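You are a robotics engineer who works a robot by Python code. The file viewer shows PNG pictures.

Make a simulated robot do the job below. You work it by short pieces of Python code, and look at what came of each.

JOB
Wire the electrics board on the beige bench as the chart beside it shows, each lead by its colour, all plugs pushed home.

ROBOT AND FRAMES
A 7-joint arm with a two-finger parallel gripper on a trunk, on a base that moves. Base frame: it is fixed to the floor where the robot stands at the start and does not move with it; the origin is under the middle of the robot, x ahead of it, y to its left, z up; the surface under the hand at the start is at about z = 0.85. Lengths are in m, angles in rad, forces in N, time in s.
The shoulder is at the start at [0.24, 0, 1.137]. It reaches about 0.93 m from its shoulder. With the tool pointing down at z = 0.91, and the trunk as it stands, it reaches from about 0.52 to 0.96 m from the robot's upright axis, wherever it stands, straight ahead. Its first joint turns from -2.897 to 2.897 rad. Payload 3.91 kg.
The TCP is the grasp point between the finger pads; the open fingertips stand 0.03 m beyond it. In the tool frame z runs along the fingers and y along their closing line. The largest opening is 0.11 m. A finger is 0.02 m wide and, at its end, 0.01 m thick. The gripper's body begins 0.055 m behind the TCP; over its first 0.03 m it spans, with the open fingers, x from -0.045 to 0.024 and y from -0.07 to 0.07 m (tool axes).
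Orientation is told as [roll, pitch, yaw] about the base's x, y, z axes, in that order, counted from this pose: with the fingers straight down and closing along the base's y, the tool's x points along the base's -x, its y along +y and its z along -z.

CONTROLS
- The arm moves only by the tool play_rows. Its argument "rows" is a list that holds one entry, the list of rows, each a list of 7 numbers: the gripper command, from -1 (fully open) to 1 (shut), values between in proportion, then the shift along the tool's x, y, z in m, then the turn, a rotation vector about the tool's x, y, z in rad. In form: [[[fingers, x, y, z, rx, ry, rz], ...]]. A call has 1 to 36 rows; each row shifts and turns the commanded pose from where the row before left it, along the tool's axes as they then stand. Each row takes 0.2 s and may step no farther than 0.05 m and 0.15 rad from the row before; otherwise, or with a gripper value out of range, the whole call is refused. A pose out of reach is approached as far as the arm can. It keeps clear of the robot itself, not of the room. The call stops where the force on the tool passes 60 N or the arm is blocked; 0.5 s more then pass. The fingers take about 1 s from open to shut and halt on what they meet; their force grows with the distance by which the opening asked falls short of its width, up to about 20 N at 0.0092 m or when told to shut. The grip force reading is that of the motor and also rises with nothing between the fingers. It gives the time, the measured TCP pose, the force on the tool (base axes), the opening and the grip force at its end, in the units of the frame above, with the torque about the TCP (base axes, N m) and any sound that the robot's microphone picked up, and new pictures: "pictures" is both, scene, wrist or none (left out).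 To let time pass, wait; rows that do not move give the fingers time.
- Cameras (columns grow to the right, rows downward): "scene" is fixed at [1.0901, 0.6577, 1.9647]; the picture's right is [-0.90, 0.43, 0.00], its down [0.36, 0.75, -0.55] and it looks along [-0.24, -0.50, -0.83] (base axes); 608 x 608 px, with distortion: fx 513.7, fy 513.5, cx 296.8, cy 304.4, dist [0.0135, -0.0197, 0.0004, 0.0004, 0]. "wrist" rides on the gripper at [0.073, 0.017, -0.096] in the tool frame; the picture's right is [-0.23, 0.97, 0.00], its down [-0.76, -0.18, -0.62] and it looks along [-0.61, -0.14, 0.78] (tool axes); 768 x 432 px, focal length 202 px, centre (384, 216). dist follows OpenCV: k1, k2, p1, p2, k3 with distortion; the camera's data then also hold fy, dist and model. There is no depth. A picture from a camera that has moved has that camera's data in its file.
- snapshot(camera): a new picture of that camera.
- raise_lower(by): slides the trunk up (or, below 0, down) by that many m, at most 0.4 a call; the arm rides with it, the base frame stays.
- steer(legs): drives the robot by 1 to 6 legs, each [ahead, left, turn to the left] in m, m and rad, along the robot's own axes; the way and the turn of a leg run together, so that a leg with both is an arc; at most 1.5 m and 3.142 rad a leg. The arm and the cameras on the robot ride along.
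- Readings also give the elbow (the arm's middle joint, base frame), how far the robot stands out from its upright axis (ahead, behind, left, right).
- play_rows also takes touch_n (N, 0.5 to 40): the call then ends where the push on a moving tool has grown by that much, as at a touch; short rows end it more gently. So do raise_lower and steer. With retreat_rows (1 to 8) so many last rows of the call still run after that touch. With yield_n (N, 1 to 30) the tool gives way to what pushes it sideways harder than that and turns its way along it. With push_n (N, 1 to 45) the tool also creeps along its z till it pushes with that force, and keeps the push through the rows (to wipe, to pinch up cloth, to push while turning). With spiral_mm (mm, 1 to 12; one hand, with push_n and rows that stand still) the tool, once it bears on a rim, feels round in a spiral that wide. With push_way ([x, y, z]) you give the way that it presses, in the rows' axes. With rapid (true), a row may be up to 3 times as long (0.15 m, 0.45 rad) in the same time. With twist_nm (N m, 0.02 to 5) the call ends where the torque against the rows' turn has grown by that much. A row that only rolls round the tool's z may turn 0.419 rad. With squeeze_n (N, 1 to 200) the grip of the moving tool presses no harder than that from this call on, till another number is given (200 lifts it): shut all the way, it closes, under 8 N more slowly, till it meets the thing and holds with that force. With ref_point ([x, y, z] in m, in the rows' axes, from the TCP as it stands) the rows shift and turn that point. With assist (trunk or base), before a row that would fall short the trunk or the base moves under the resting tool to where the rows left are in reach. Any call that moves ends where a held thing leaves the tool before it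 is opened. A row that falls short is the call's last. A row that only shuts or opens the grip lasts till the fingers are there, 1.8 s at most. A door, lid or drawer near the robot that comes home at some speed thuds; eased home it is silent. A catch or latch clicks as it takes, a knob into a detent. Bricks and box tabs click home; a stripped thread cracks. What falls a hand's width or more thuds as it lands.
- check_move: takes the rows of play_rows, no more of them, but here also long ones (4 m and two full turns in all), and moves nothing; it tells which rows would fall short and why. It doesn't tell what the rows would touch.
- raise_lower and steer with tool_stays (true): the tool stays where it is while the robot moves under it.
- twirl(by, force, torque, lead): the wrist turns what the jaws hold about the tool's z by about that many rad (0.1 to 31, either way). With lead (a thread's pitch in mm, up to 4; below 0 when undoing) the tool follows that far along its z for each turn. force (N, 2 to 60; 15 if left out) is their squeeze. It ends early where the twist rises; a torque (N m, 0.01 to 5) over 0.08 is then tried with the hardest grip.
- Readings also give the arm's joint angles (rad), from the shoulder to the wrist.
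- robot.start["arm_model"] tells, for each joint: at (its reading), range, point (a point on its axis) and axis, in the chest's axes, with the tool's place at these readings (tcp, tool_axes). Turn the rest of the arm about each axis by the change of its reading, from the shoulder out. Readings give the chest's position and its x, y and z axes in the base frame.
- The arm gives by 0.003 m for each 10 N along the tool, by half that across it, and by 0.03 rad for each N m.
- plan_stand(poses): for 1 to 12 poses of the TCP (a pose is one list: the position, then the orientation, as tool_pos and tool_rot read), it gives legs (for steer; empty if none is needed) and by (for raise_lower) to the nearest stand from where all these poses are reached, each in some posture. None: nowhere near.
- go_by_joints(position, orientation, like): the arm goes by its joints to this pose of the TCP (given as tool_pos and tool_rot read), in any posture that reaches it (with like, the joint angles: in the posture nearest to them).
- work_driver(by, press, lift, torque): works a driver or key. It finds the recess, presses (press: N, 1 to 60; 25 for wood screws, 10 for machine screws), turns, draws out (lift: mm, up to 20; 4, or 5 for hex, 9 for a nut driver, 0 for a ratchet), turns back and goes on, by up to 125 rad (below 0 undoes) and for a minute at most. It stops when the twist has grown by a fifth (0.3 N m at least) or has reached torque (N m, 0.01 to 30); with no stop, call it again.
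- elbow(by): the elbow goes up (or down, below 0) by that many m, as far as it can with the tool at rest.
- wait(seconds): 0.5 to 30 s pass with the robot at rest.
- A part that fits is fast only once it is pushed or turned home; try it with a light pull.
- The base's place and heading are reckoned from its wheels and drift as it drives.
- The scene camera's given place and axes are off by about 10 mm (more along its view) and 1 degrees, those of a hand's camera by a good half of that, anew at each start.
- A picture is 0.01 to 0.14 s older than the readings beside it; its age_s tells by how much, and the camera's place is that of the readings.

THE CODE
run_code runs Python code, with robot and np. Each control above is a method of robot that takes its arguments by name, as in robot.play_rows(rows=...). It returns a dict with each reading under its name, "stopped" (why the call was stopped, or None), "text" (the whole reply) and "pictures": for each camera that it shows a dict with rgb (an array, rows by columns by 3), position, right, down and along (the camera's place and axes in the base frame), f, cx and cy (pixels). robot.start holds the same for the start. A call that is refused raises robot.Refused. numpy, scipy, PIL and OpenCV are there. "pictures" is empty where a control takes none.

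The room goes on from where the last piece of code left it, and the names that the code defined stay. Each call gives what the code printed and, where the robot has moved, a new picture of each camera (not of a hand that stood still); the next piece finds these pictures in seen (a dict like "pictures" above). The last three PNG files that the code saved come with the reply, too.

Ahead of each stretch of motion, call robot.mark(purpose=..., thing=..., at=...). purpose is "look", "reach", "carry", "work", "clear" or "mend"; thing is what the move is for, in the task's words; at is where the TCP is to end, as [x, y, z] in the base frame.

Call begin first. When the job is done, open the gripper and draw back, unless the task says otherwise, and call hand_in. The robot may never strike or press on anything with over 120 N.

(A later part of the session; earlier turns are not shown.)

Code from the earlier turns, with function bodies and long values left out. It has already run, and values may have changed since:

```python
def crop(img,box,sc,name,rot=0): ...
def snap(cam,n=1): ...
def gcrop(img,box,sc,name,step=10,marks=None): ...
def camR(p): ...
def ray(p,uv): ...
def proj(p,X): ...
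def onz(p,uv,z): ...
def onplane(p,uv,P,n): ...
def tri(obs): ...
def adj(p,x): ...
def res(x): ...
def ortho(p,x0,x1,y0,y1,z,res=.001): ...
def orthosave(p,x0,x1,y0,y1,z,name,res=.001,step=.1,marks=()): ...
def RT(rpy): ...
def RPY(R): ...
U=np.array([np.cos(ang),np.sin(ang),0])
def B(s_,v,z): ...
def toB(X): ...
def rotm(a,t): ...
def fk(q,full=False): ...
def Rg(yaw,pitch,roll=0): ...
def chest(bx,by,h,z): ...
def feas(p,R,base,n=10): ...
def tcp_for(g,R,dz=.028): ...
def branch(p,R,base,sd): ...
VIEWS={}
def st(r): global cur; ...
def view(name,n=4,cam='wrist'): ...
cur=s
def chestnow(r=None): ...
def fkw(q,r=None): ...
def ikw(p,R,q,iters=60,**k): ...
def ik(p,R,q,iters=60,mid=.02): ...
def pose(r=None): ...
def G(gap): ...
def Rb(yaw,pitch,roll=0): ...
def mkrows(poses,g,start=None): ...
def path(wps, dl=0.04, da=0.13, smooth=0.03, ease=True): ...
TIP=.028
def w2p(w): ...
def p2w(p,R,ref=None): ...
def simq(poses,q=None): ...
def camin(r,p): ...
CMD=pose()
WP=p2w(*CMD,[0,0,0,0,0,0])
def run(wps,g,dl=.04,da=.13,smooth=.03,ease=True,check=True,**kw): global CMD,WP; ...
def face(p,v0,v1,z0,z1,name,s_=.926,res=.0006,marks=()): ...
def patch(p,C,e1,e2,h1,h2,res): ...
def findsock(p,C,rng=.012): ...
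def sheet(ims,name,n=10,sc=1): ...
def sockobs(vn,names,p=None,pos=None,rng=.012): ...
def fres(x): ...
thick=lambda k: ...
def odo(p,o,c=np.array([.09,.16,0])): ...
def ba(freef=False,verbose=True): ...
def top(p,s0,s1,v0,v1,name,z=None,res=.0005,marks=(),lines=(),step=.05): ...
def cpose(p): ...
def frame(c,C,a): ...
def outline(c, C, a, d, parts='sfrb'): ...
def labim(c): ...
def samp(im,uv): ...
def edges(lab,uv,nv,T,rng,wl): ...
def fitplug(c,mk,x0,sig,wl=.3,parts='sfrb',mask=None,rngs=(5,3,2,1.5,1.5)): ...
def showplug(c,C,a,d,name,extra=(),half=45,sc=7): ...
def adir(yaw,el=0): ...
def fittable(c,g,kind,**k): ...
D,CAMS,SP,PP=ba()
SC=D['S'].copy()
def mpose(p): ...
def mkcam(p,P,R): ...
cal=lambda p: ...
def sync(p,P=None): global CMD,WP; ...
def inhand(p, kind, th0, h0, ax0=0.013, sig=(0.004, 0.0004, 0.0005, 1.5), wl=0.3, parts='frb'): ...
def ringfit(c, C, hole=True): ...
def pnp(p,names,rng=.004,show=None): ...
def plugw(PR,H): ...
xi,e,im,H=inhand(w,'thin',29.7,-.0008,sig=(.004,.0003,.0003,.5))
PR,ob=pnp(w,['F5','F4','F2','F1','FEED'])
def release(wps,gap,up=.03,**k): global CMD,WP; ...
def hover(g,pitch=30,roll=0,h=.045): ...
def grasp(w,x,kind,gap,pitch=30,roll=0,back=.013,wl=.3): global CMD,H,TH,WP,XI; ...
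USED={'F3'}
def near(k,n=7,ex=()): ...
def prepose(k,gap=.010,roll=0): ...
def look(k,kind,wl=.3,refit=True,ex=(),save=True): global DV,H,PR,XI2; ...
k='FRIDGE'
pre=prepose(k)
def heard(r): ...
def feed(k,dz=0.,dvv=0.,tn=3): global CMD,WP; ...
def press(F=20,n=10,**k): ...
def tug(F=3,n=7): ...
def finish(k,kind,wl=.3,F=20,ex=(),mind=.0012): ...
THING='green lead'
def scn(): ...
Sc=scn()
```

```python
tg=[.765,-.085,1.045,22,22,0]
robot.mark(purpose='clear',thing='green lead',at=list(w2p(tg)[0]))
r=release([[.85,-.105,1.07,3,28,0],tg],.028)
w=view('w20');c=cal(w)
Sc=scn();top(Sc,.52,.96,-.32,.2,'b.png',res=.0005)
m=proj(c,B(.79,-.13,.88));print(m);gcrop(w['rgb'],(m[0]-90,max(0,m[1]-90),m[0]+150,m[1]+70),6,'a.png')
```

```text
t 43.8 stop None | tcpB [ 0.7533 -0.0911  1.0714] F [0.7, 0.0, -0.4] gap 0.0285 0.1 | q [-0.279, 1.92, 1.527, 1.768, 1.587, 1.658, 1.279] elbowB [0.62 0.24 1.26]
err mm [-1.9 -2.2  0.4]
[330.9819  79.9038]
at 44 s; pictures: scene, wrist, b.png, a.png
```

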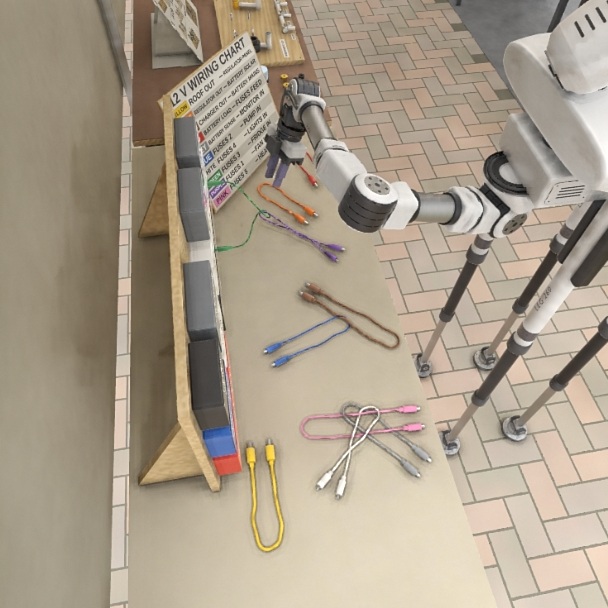

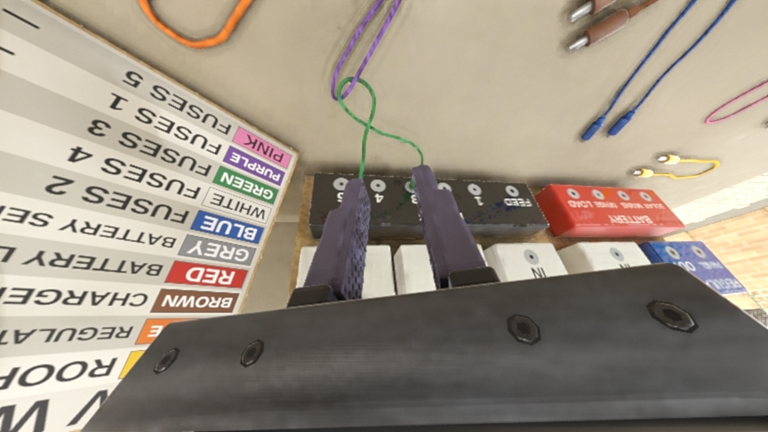

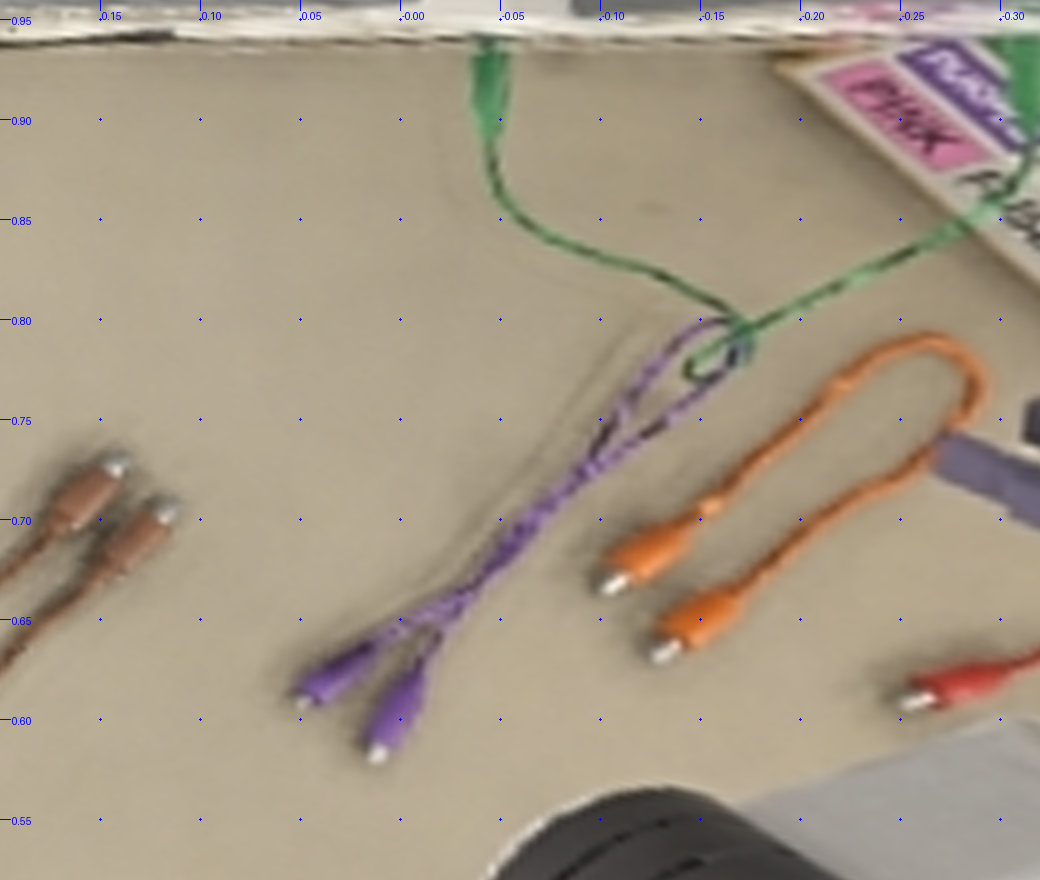

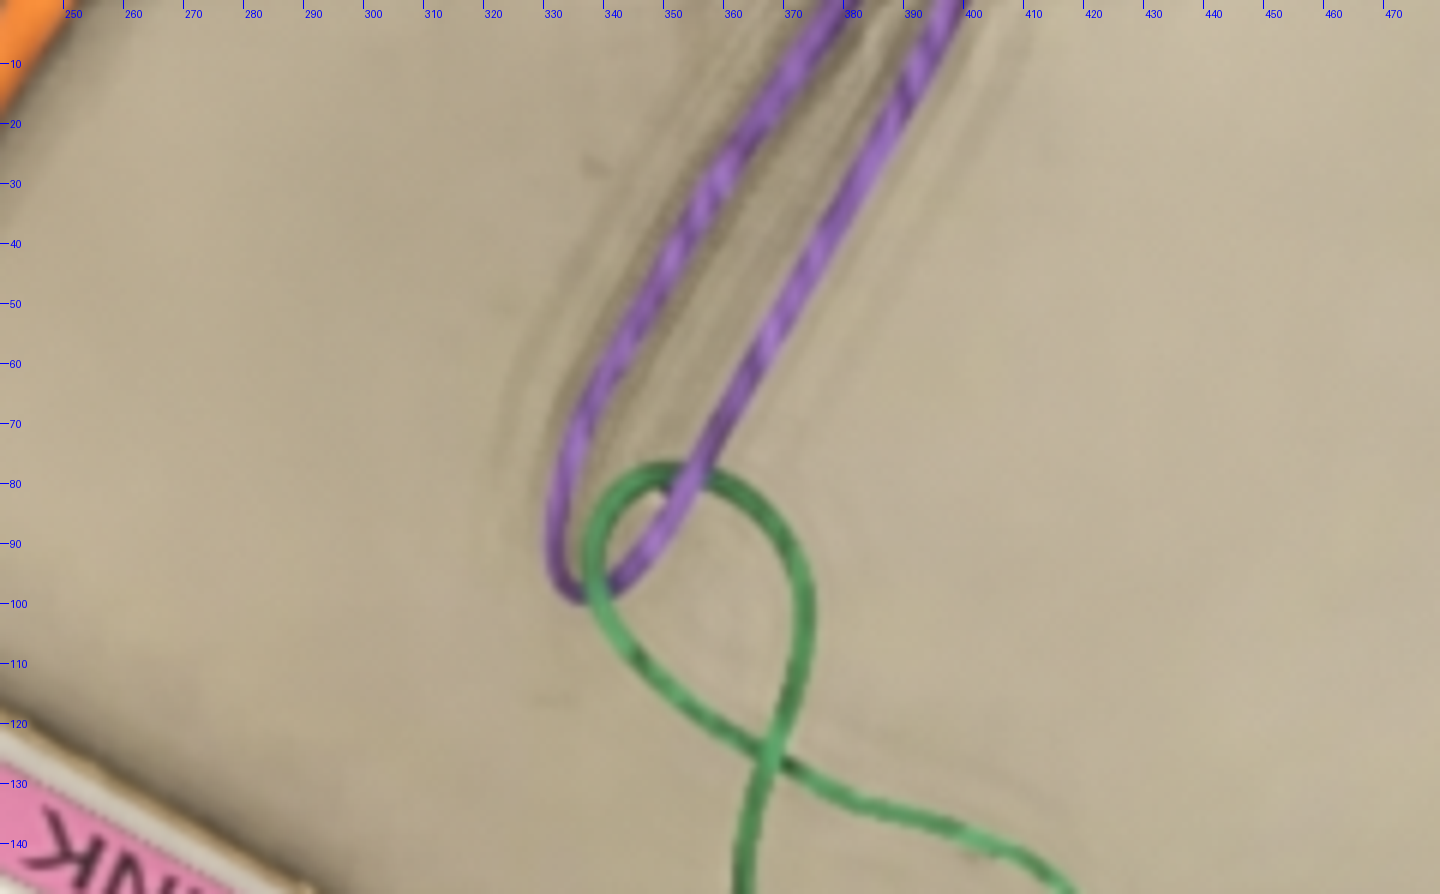

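```python
g=(.613,.044,124)
robot.mark(purpose='reach',thing='purple lead',at=list(w2p(hover(g,h=.007))[0]))
wp=[[.66,0,.98,95,28,0],hover(g)]
print(simq(path([WP]+wp))[[0,-1]].round(2))
r=run(wp,G(.028),smooth=.03)
w=view('w21');x,e,im=fittable(cal(w),g,'thin');print(x,e)
x2,e,im2=fittable(cal(w),(.59,.008,155),'thin');print(x2,e)
sheet([im,im2],'a.png')
```

```text
[[-0.28  1.92  1.53  1.78  1.59  1.68  1.2   0.    0.62  0.24  1.26]
 [-0.36  1.81  1.85  1.92  1.17  1.69 -0.5   0.    0.63  0.27  1.21]]
t 47.3 stop None | tcpB [0.6271 0.0175 0.9215] F [-0.4, 0.4, -0.2] gap 0.0285 0.0 | q [-0.37, 1.782, 1.824, 1.923, 1.189, 1.721, -0.513] elbowB [0.63 0.28 1.2 ]
err mm [-3.2 -0.8  2.3] mrad [-1.  6.  1.]
[  0.6115   0.0454 127.7059] 0.2428536227474258
[  0.5872   0.0102 151.4593] 0.42624541759615014
at 47 s; pictures: scene, wrist, a.png
```

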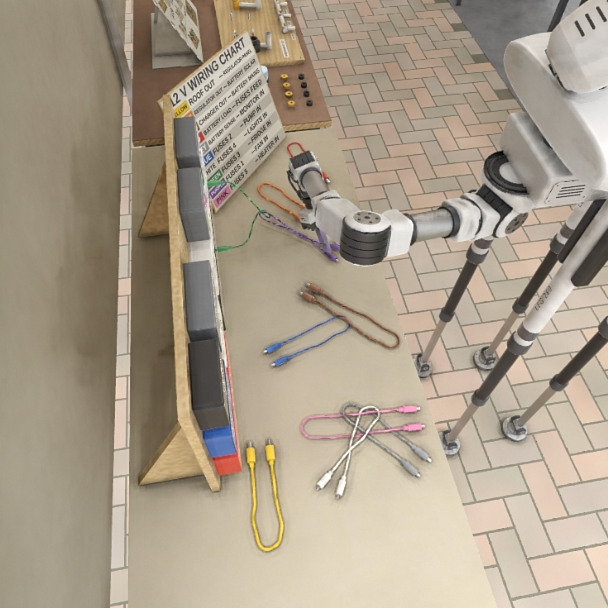

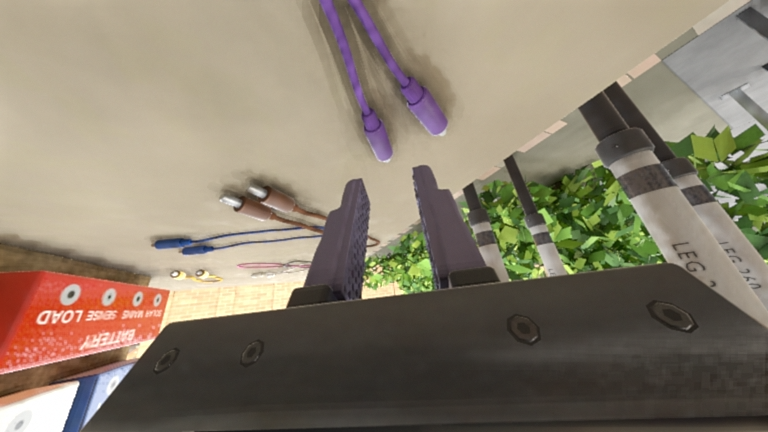

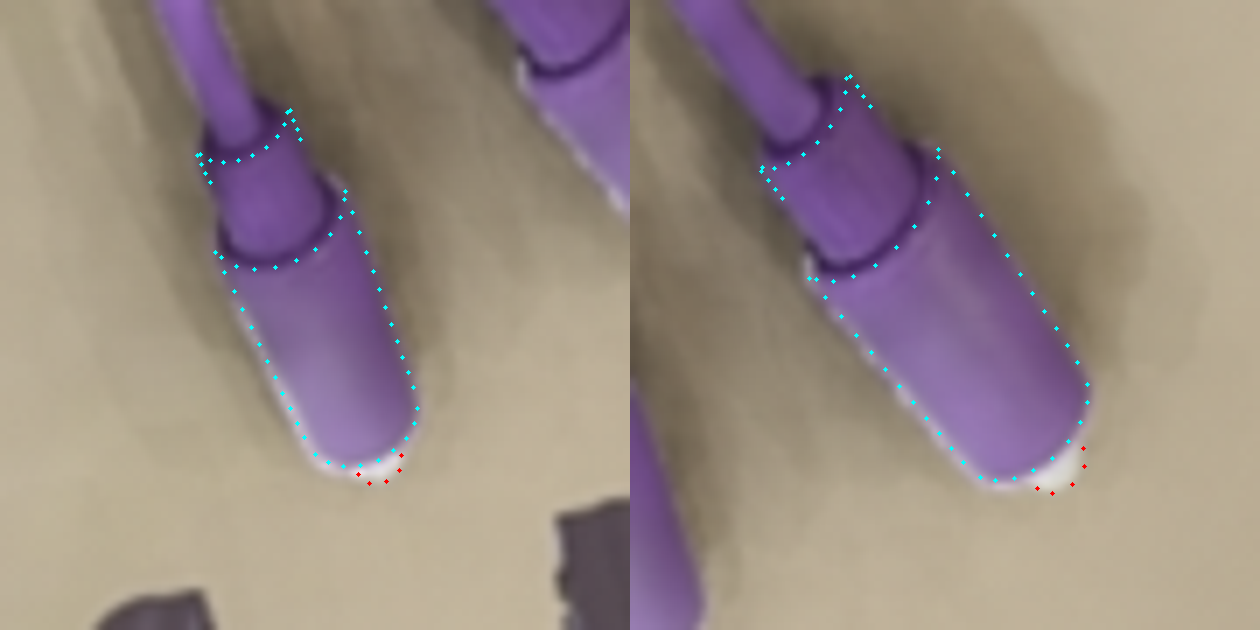

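```python
THING='purple lead'
w=grasp(w,x,'thin',.028)
if w is not None and .011<cur['finger_gap']<.014:
    wp=[[.63,.035,.95,120,TH,0],[.70,.02,1.12,70,36,0],[.74,.0,1.27,30,46,0]]
    print(simq(path([WP]+wp+[[.75,.02,1.43,15,58,0]]))[[0,-6,-1]].round(2))
    robot.mark(purpose='carry',thing=THING,at=list(w2p(wp[-1])[0]))
    r=run(wp,1,dl=.03,da=.12)
    Sc=scn();gcrop(Sc['rgb'],(190,80,370,300),5,'b.png')
```

```text
t 50.7 stop stopped in row 14: the force on the tool changed by as much as was asked; the commanded pose now lies on the row's line, as far along as the tool got | tcpB [0.6287 0.0235 0.881 ] F [-0.4, 0.2, -0.2] gap 0.0285 0.0 | q [-0.372, 1.726, 1.892, 1.906, 1.244, 1.663, -0.546] elbowB [0.63 0.28 1.18]
tip height 0.0067 expected 0.0065
t 51.4 stop None | tcpB [0.6287 0.0235 0.8812] F [0.3, -0.6, 0.2] gap 0.0125 20.0 | q [-0.372, 1.728, 1.892, 1.906, 1.244, 1.663, -0.546] elbowB [0.64 0.28 1.18]
inhand [ 0.0148 -0.0001 -0.     27.842 ] 0.37 WP [  0.6204   0.0349   0.8564 127.2284  29.8757  -0.0941]
[[-0.38  1.76  1.86  1.91  1.22  1.69 -0.52  0.    0.63  0.28  1.19]
 [-0.45  2.16  1.22  1.84  1.65  2.01  1.25 22.97  0.56  0.28  1.35]
 [-0.5   2.16  0.88  1.69  1.96  2.01  1.86 26.66  0.55  0.29  1.36]]
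CHECK: would fall short: row 12, 13, 14, 15, 16, 17 (row 12: joint 2, 6 at its end (1 is at the shoulder); short by 0.012 m and 0.052 rad; another posture of the arm reaches the last pose; with assist the robot looks for a place from which the rows are in reach)
at 51 s; pictures: scene, wrist, a.png, b.png
```

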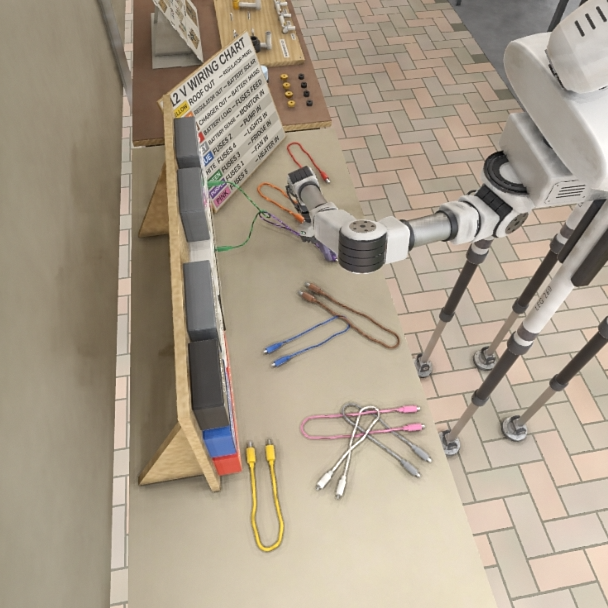

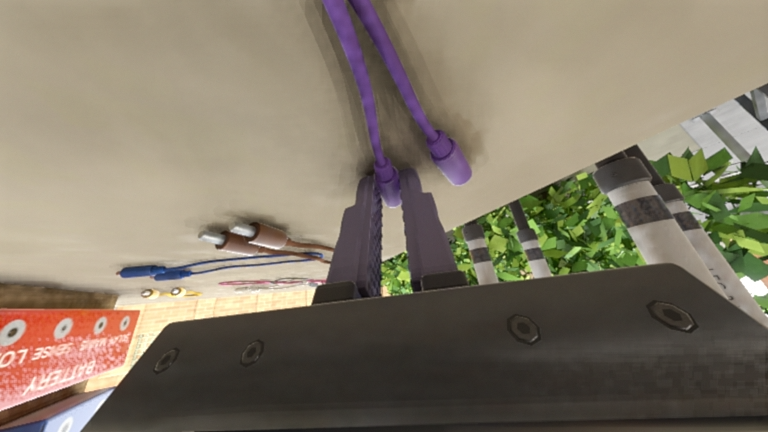

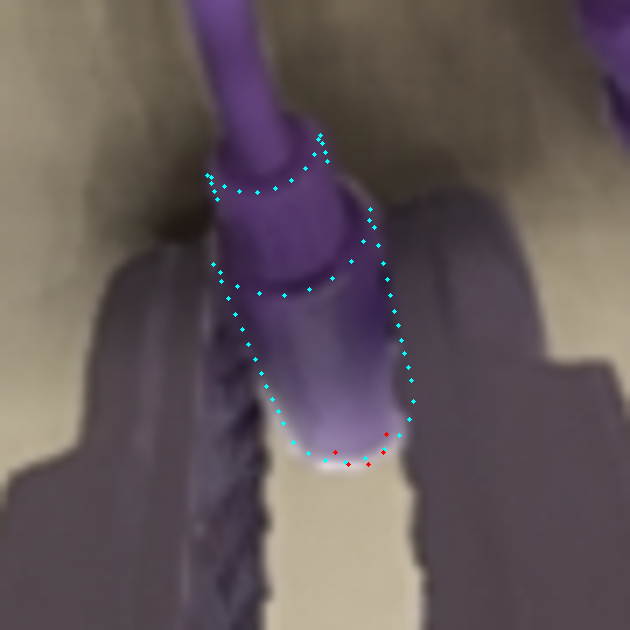

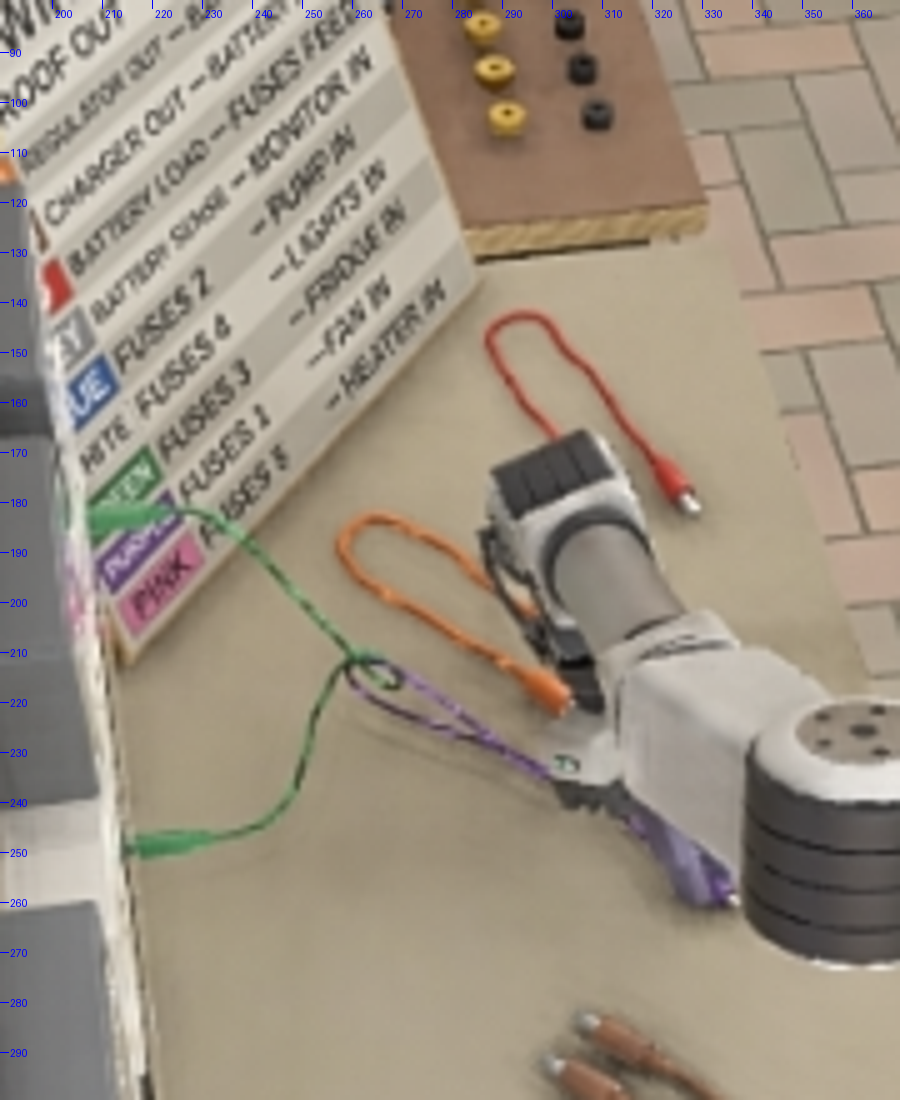

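```python
wp=[[.63,.035,.93,118,TH,0],[.69,.03,1.06,55,34,0],[.75,.01,1.25,5,48,0]]
top_=[.77,.02,1.44,-5,65,0]
Q=simq(path([WP]+wp+[top_]));print(Q[::3].round(2),Q[-1].round(2))
print(robot.check_move(rows=[mkrows(path([WP]+wp+[top_]),1)])['text'])
```

```text
[[-0.37  1.76  1.86  1.92  1.23  1.69 -0.51  0.    0.63  0.28  1.19]
 [-0.36  1.89  1.75  1.94  1.21  1.82 -0.21  0.    0.62  0.27  1.24]
 [-0.35  1.98  1.68  1.97  1.3   1.88  0.13  0.    0.61  0.26  1.28]
 [-0.41  2.05  1.57  2.04  1.42  1.88  0.5   0.    0.59  0.27  1.3 ]
 [-0.49  2.11  1.41  2.07  1.54  1.88  0.91  0.    0.57  0.29  1.33]
 [-0.6   2.11  1.2   2.07  1.67  1.82  1.35  0.    0.55  0.32  1.33]
 [-0.69  2.09  0.99  1.99  1.77  1.74  1.74  0.    0.54  0.35  1.33]
 [-0.7   2.13  0.82  1.82  1.86  1.68  2.    0.    0.53  0.35  1.35]] [-0.69  2.14  0.8   1.79  1.88  1.67  2.05  0.    0.53  0.35  1.35]
every row is in reach
at 51 s; pictures: scene, wrist
```

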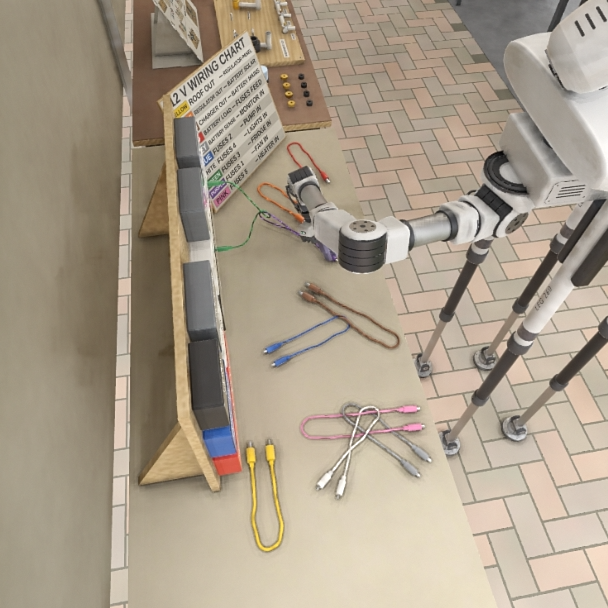

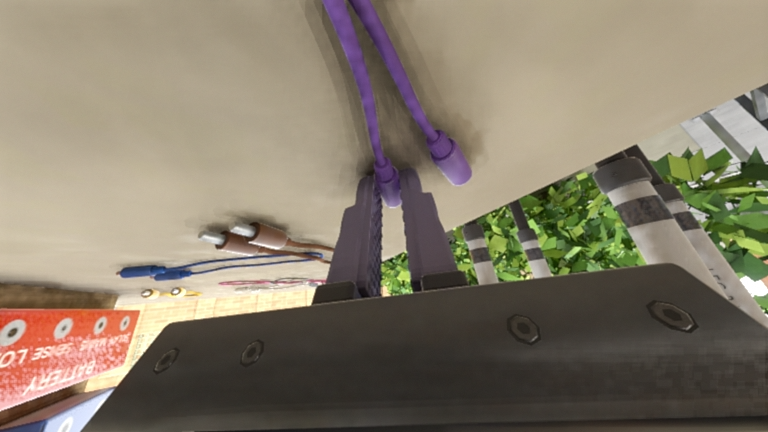

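```python
wp[-1]=[.752,.01,1.28,3,51,0]
robot.mark(purpose='carry',thing=THING,at=list(w2p(top_)[0]))
r=run(wp,1,dl=.03,da=.12)
Sc=scn();gcrop(Sc['rgb'],(190,80,370,300),5,'b.png')
```

```text
t 56.0 stop None | tcpB [0.7297 0.0078 1.2967] F [0.5, 0.0, -0.6] gap 0.0124 19.9 | q [-0.67, 2.079, 1.016, 2.018, 1.773, 1.751, 1.691] elbowB [0.55 0.35 1.33]
err mm [-0.6 -1.1 -0.9] mrad [ 1. -5. 15.]
at 56 s; pictures: scene, wrist, b.png
```

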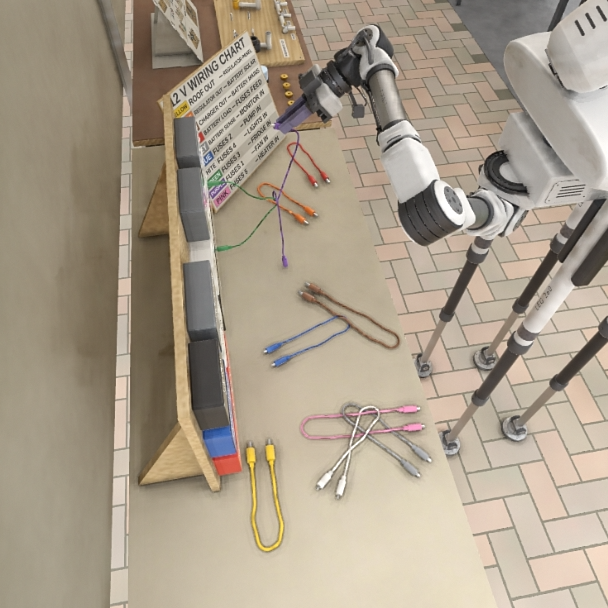

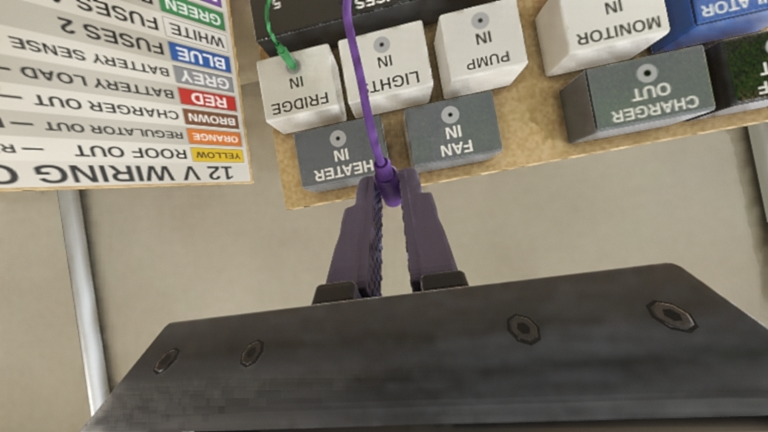

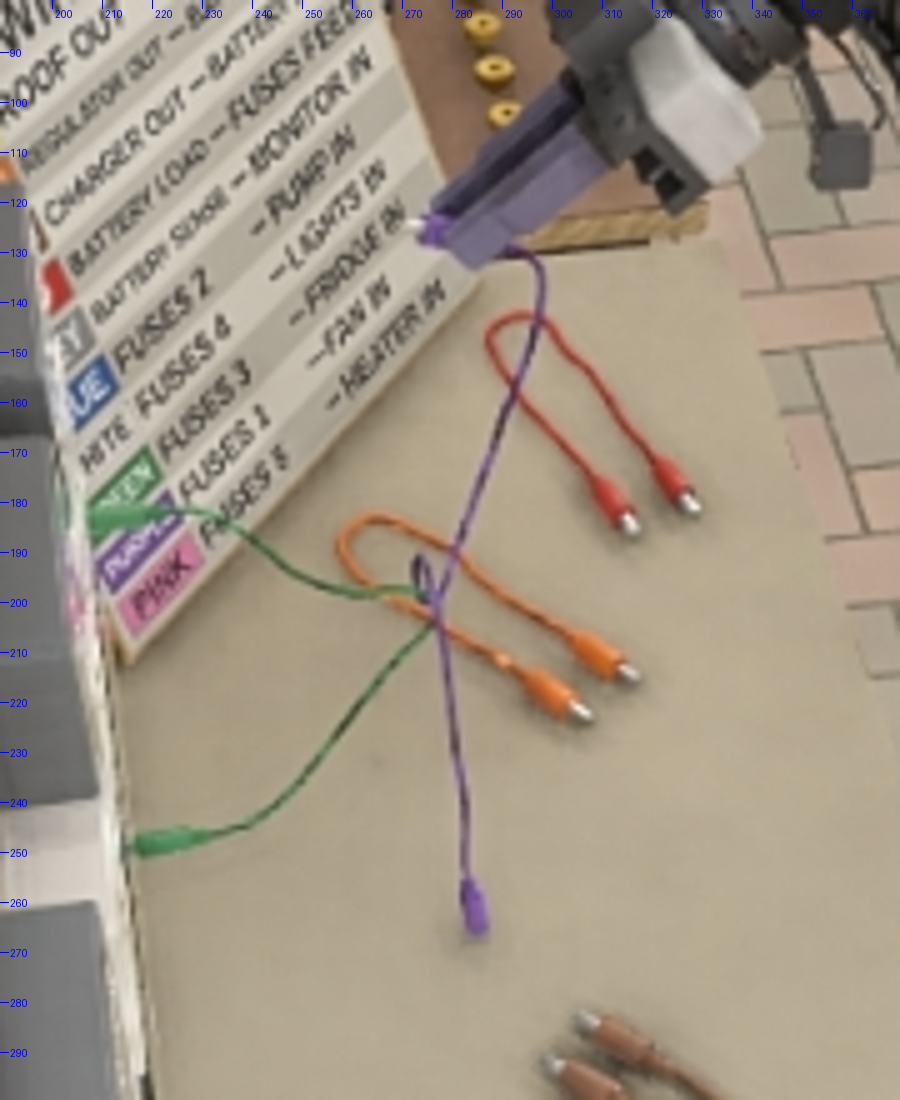

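```python
Sc=adj(snap('scene',12),SC);gcrop(Sc['rgb'],(255,178,295,218),24,'a.png',5)
w=view('w30')
for uv in[(274,191),(276,203),(284.5,261),(283,255),(255,197),(255,224)]:
    print(uv,[toB(onz(Sc,uv,z))[:2].round(3).tolist() for z in(.86,.9,.95,1.0,1.05,1.1)])
r=robot.wait(seconds=1);print(r['text'])
```

```text
(274, 191) [[0.742, -0.246], [0.747, -0.204], [0.753, -0.151], [0.759, -0.098], [0.765, -0.045], [0.771, 0.008]]
(276, 203) [[0.744, -0.194], [0.748, -0.154], [0.754, -0.103], [0.76, -0.053], [0.766, -0.002], [0.772, 0.049]]
(284.5, 261) [[0.753, 0.032], [0.757, 0.064], [0.763, 0.104], [0.768, 0.145], [0.774, 0.185], [0.779, 0.226]]
(283, 255) [[0.754, 0.01], [0.758, 0.043], [0.764, 0.084], [0.769, 0.126], [0.775, 0.167], [0.78, 0.208]]
(255, 197) [[0.803, -0.23], [0.806, -0.188], [0.809, -0.136], [0.812, -0.084], [0.815, -0.031], [0.819, 0.021]]
(255, 224) [[0.816, -0.119], [0.819, -0.082], [0.821, -0.034], [0.824, 0.013], [0.827, 0.06], [0.829, 0.107]]
t: 57.2
tool_pos: [0.7049, -0.1876, 1.2965]
tool_rot: [0.001, -0.895, -0.204]
contact_force: [0.7, 0.0, -0.9]
mean force: [0.26, -0.11, -0.63]
torque: [0.0, 0.0, 0.01]
finger_gap: 0.0124
gripper_force: 20.4
joint angles: [-0.67, 2.079, 1.018, 2.018, 1.772, 1.752, 1.689]
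elbow: [0.6158, 0.187, 1.326]
trunk travel left (down, up): [-0.652, 0.031]
robot x, y, heading: [0.092, 0.1598, -0.271]
stands out: [0.714, 0.34, 0.34, 0.34]
chest position: [0.2276, 0.1234, 1.1369]
chest axes: [[0.9627, -0.2707, -0.0001], [0.2707, 0.9627, 0.0], [0.0001, 0.0, 1.0]]
at 57 s; pictures: scene, wrist, a.png
```

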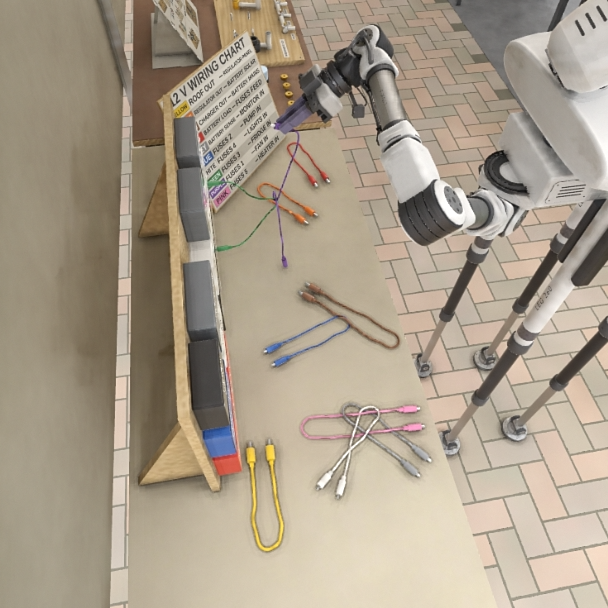

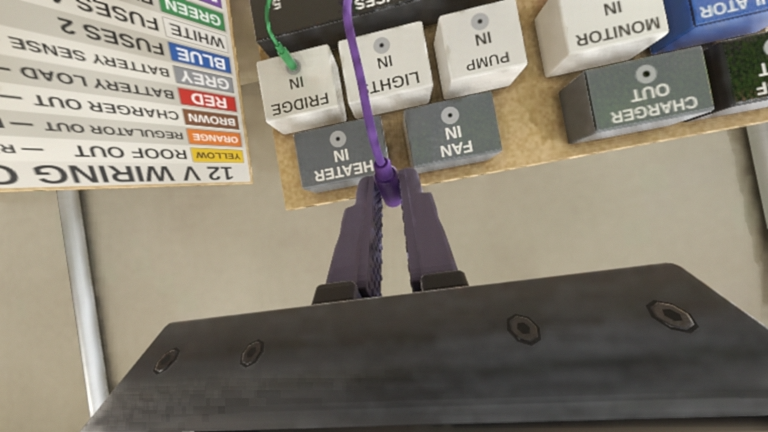

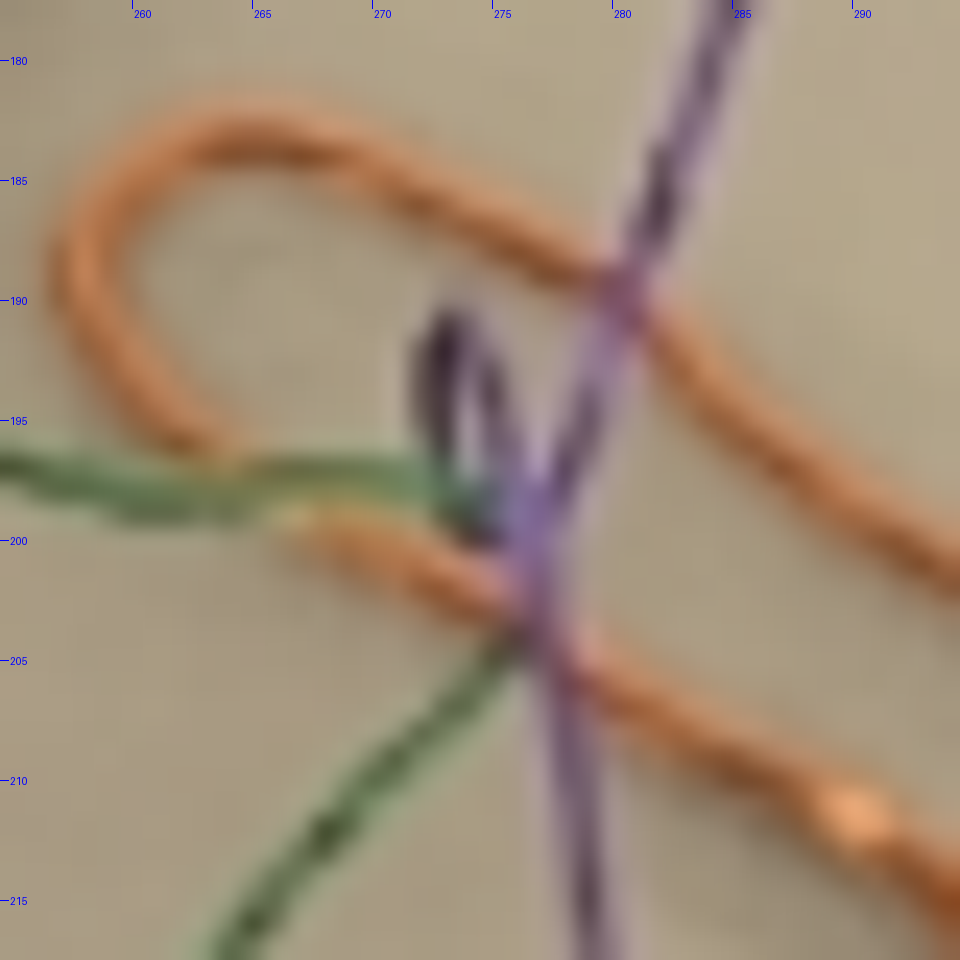

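```python
wp=[[.765,.02,1.44,-3,66,0]]
print(simq(path([WP]+wp+[[.77,.03,1.64,-5,86,0]]))[[0,5,-1]].round(2))
print(robot.check_move(rows=[mkrows(path([WP]+wp+[[.77,.03,1.64,-5,86,0]]),1)])['text'])
robot.mark(purpose='mend',thing=THING,at=list(w2p(wp[-1])[0]))
r=run(wp,1,dl=.03,da=.12,touch_n=3,ease=False)
Sc=scn();gcrop(Sc['rgb'],(190,40,370,280),5,'b.png')
```

```text
[[-0.68  2.08  0.98  1.99  1.78  1.75  1.74  0.    0.54  0.35  1.33]
 [-0.64  2.16  0.75  1.71  2.    1.7   2.11  0.    0.53  0.33  1.36]
 [-0.36  2.16  0.57  1.42  2.4   1.7   2.45  0.    0.56  0.26  1.36]]
every row is in reach
t 62.2 stop stopped in row 5: the force on the tool changed by as much as was asked; the commanded pose now lies on the row's line, as far along as the tool got | tcpB [0.7383 0.0151 1.4015] F [0.9, -0.5, -2.4] gap 0.0124 19.9 | q [-0.674, 2.117, 0.86, 1.878, 1.868, 1.751, 1.913] elbowB [0.54 0.35 1.35]
t: 62.2
tool_pos: [0.7155, -0.1828, 1.4015]
tool_rot: [0.004, -1.064, -0.285]
contact_force: [0.9, -0.5, -2.4]
torque: [0.0, -0.01, -0.01]
finger_gap: 0.0124
gripper_force: 19.9
joint angles: [-0.674, 2.117, 0.86, 1.878, 1.868, 1.751, 1.913]
elbow: [0.6088, 0.1894, 1.3454]
joints allow a turn about the tool's z of: [1.047, -4.887]
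trunk travel left (down, up): [-0.651, 0.031]
robot x, y, heading: [0.092, 0.1598, -0.271]
stands out: [0.722, 0.34, 0.34, 0.34]
chest position: [0.2293, 0.1221, 1.1371]
chest axes: [[0.9627, -0.2707, -0.0003], [0.2707, 0.9627, 0.0001], [0.0002, -0.0002, 1.0]]
stopped in row 5: the force on the tool changed by as much as was asked; the commanded pose now lies on the row's line, as far along as the tool got
at 63 s; pictures: scene, wrist, b.png
```

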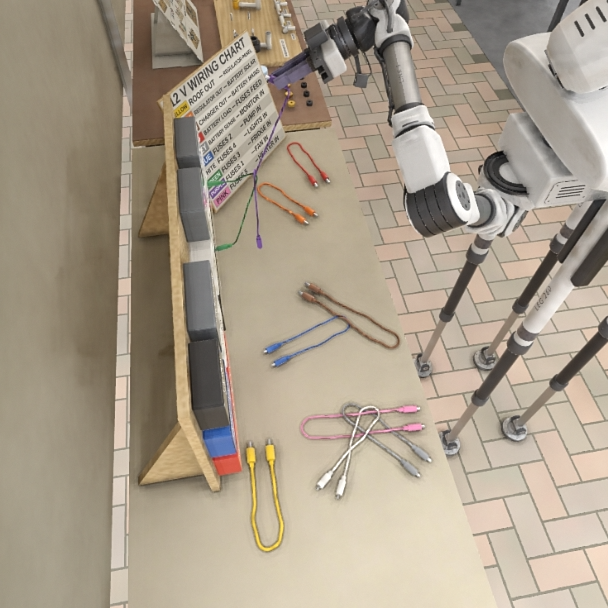

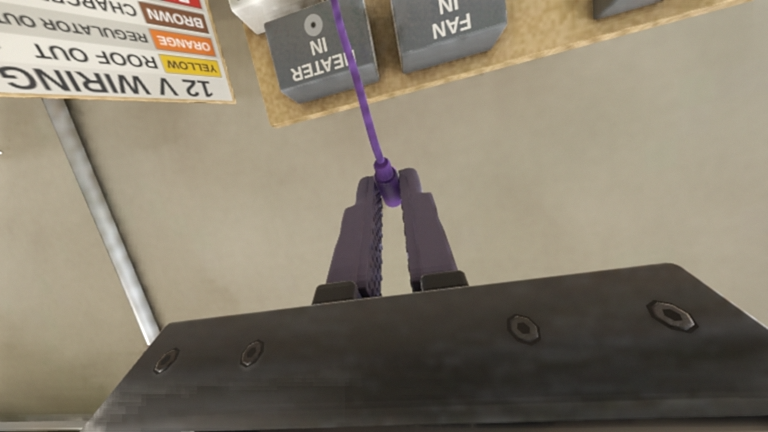

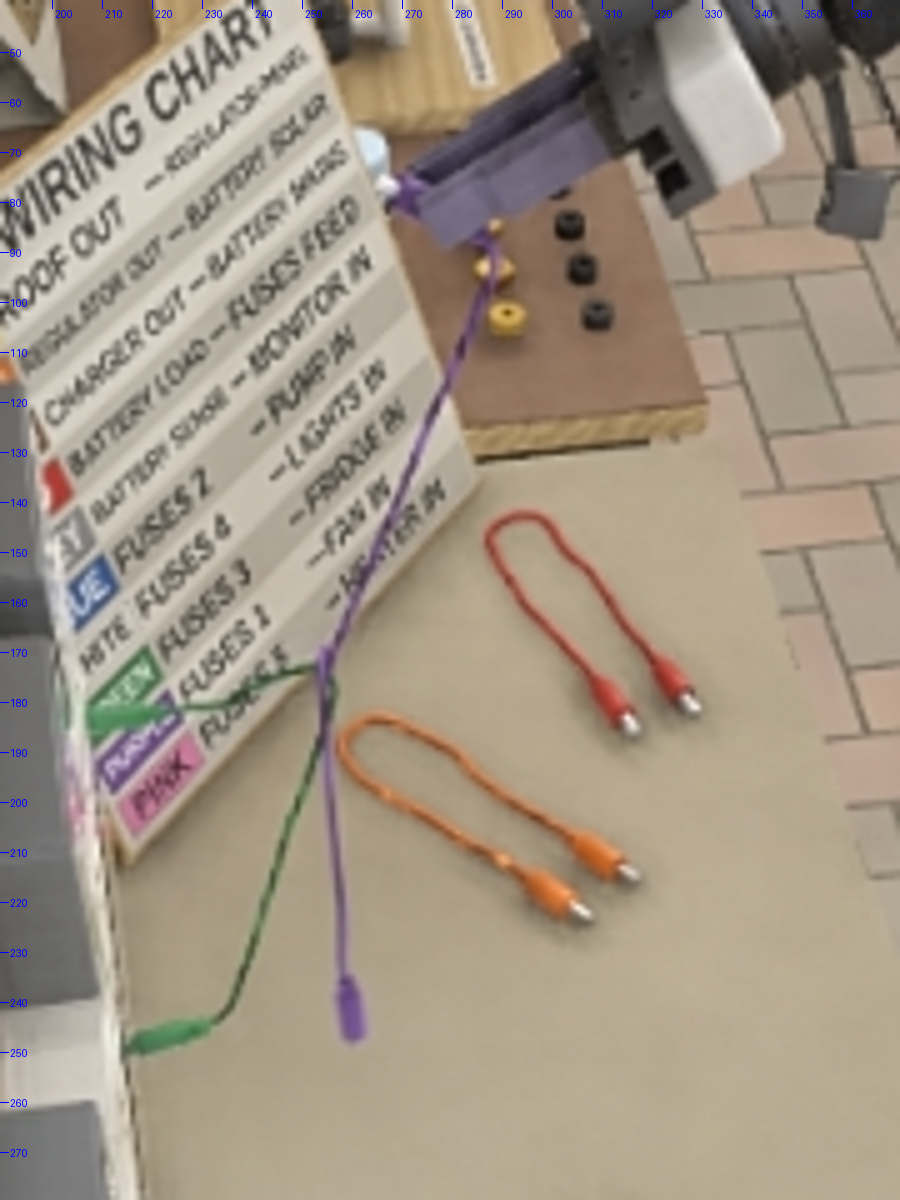

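```python
Sc=adj(snap('scene',12),SC);gcrop(Sc['rgb'],(235,155,275,195),24,'a.png',5)
gcrop(Sc['rgb'],(195,165,275,260),10,'b.png',5)
P,R=pose();rear=P+R@(H[0]-H[1]*.04);print('rear',toB(rear))
for z in(1.0,1.05,1.08,1.1,1.12,1.15):
    J=onz(Sc,(255,172),z);print(z,toB(J).round(3),'to hand %.3f'%np.linalg.norm(J-rear),'green %.3f + %.3f'%(np.linalg.norm(J-SP['F3']+U*.04),np.linalg.norm(J-SP['FRIDGE']+U*.04)), [ (zz,proj(Sc,np.r_[J[:2],zz]).round(0).tolist()) for zz in (.9,.95)])
```

```text
rear [0.7418 0.015  1.374 ]
1.0 [ 0.8  -0.18  1.  ] to hand 0.426 green 0.221 + 0.121 [(0.9, [257.0, 199.0]), (0.95, [256.0, 186.0])]
1.05 [ 0.804 -0.123  1.05 ] to hand 0.358 green 0.206 + 0.089 [(0.9, [258.0, 213.0]), (0.95, [257.0, 200.0])]
1.08 [ 0.806 -0.089  1.08 ] to hand 0.318 green 0.210 + 0.096 [(0.9, [259.0, 222.0]), (0.95, [258.0, 209.0])]
1.1 [ 0.808 -0.066  1.1  ] to hand 0.293 green 0.218 + 0.112 [(0.9, [259.0, 228.0]), (0.95, [258.0, 215.0])]
1.12 [ 0.809 -0.043  1.12 ] to hand 0.269 green 0.230 + 0.133 [(0.9, [260.0, 234.0]), (0.95, [259.0, 221.0])]
1.15 [ 0.812 -0.009  1.15 ] to hand 0.236 green 0.253 + 0.170 [(0.9, [261.0, 243.0]), (0.95, [260.0, 231.0])]
at 66 s; pictures: a.png, b.png
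```

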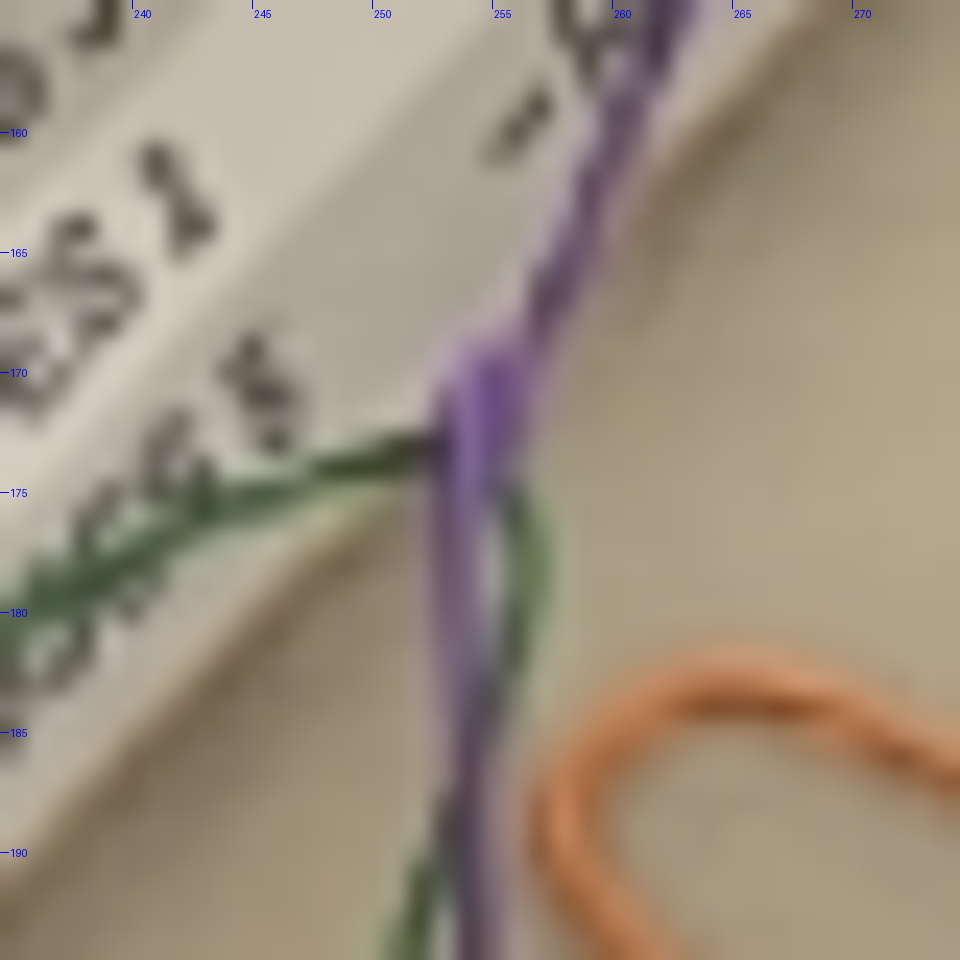

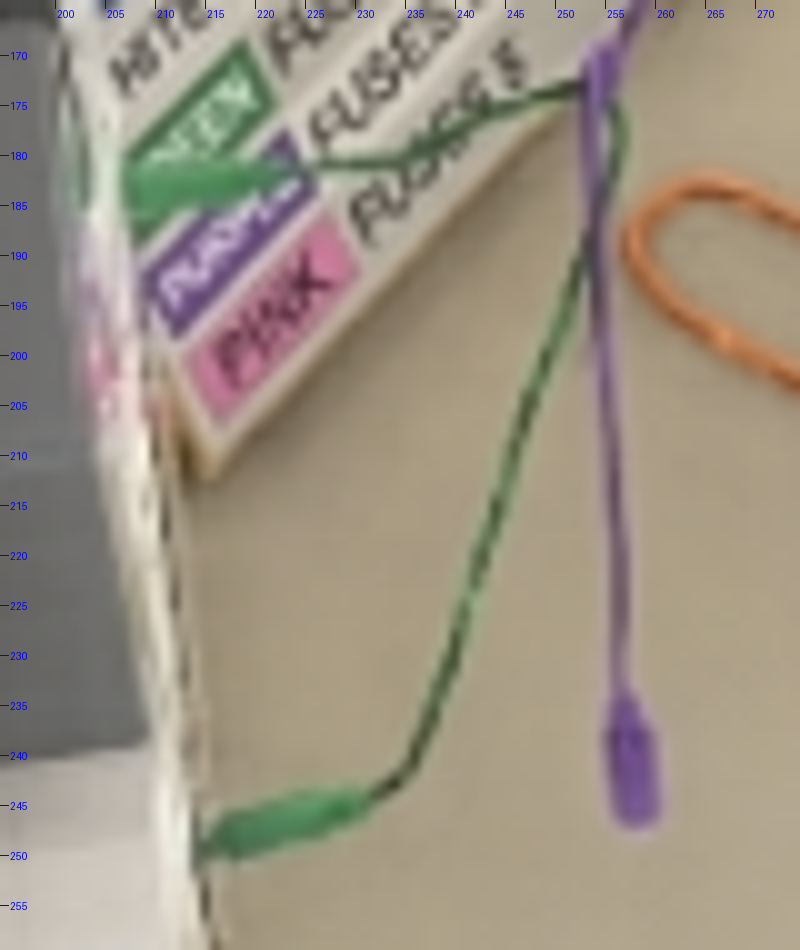

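```python
J=B(.81,-.03,1.13)
wp=[[.762,.10,1.40,8,64,0],[.76,.20,1.42,20,66,0]]
print(simq(path([WP]+wp))[[0,-1]].round(2))
r=run(wp,1,dl=.02,da=.12,touch_n=2.5,ease=False,smooth=0)
Sc=scn();gcrop(Sc['rgb'],(190,40,370,280),5,'b.png');print(WP)
```

```text
[[-0.71  2.11  0.84  1.9   1.88  1.76  1.91  0.    0.53  0.35  1.34]
 [-1.05  2.09  0.75  1.93  1.92  1.82  1.94  0.    0.46  0.43  1.34]]
t 68.7 stop stopped in row 3: the force on the tool changed by as much as was asked; the commanded pose now lies on the row's line, as far along as the tool got | tcpB [0.7366 0.0587 1.4061] F [1.6, -1.2, -4.3] gap 0.0124 20.1 | q [-0.773, 2.107, 0.819, 1.916, 1.88, 1.77, 1.906] elbowB [0.52 0.37 1.34]
t: 68.7
tool_pos: [0.7255, -0.1403, 1.4061]
tool_rot: [-0.004, -1.095, -0.198]
contact_force: [1.6, -1.2, -4.3]
torque: [-0.06, -0.07, 0.01]
finger_gap: 0.0124
gripper_force: 20.1
joint angles: [-0.773, 2.107, 0.819, 1.916, 1.88, 1.77, 1.906]
elbow: [0.5969, 0.219, 1.342]
joints allow a turn about the tool's z of: [1.047, -4.887]
trunk travel left (down, up): [-0.651, 0.031]
robot x, y, heading: [0.092, 0.1598, -0.271]
stands out: [0.721, 0.34, 0.34, 0.34]
chest position: [0.2295, 0.122, 1.137]
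chest axes: [[0.9627, -0.2707, -0.0005], [0.2707, 0.9627, 0.0001], [0.0004, -0.0003, 1.0]]
stopped in row 3: the force on the tool changed by as much as was asked; the commanded pose now lies on the row's line, as far along as the tool got
[ 0.7614  0.0604  1.3933  3.9517 62.7391 -0.105 ]
at 70 s; pictures: scene, wrist, b.png
```

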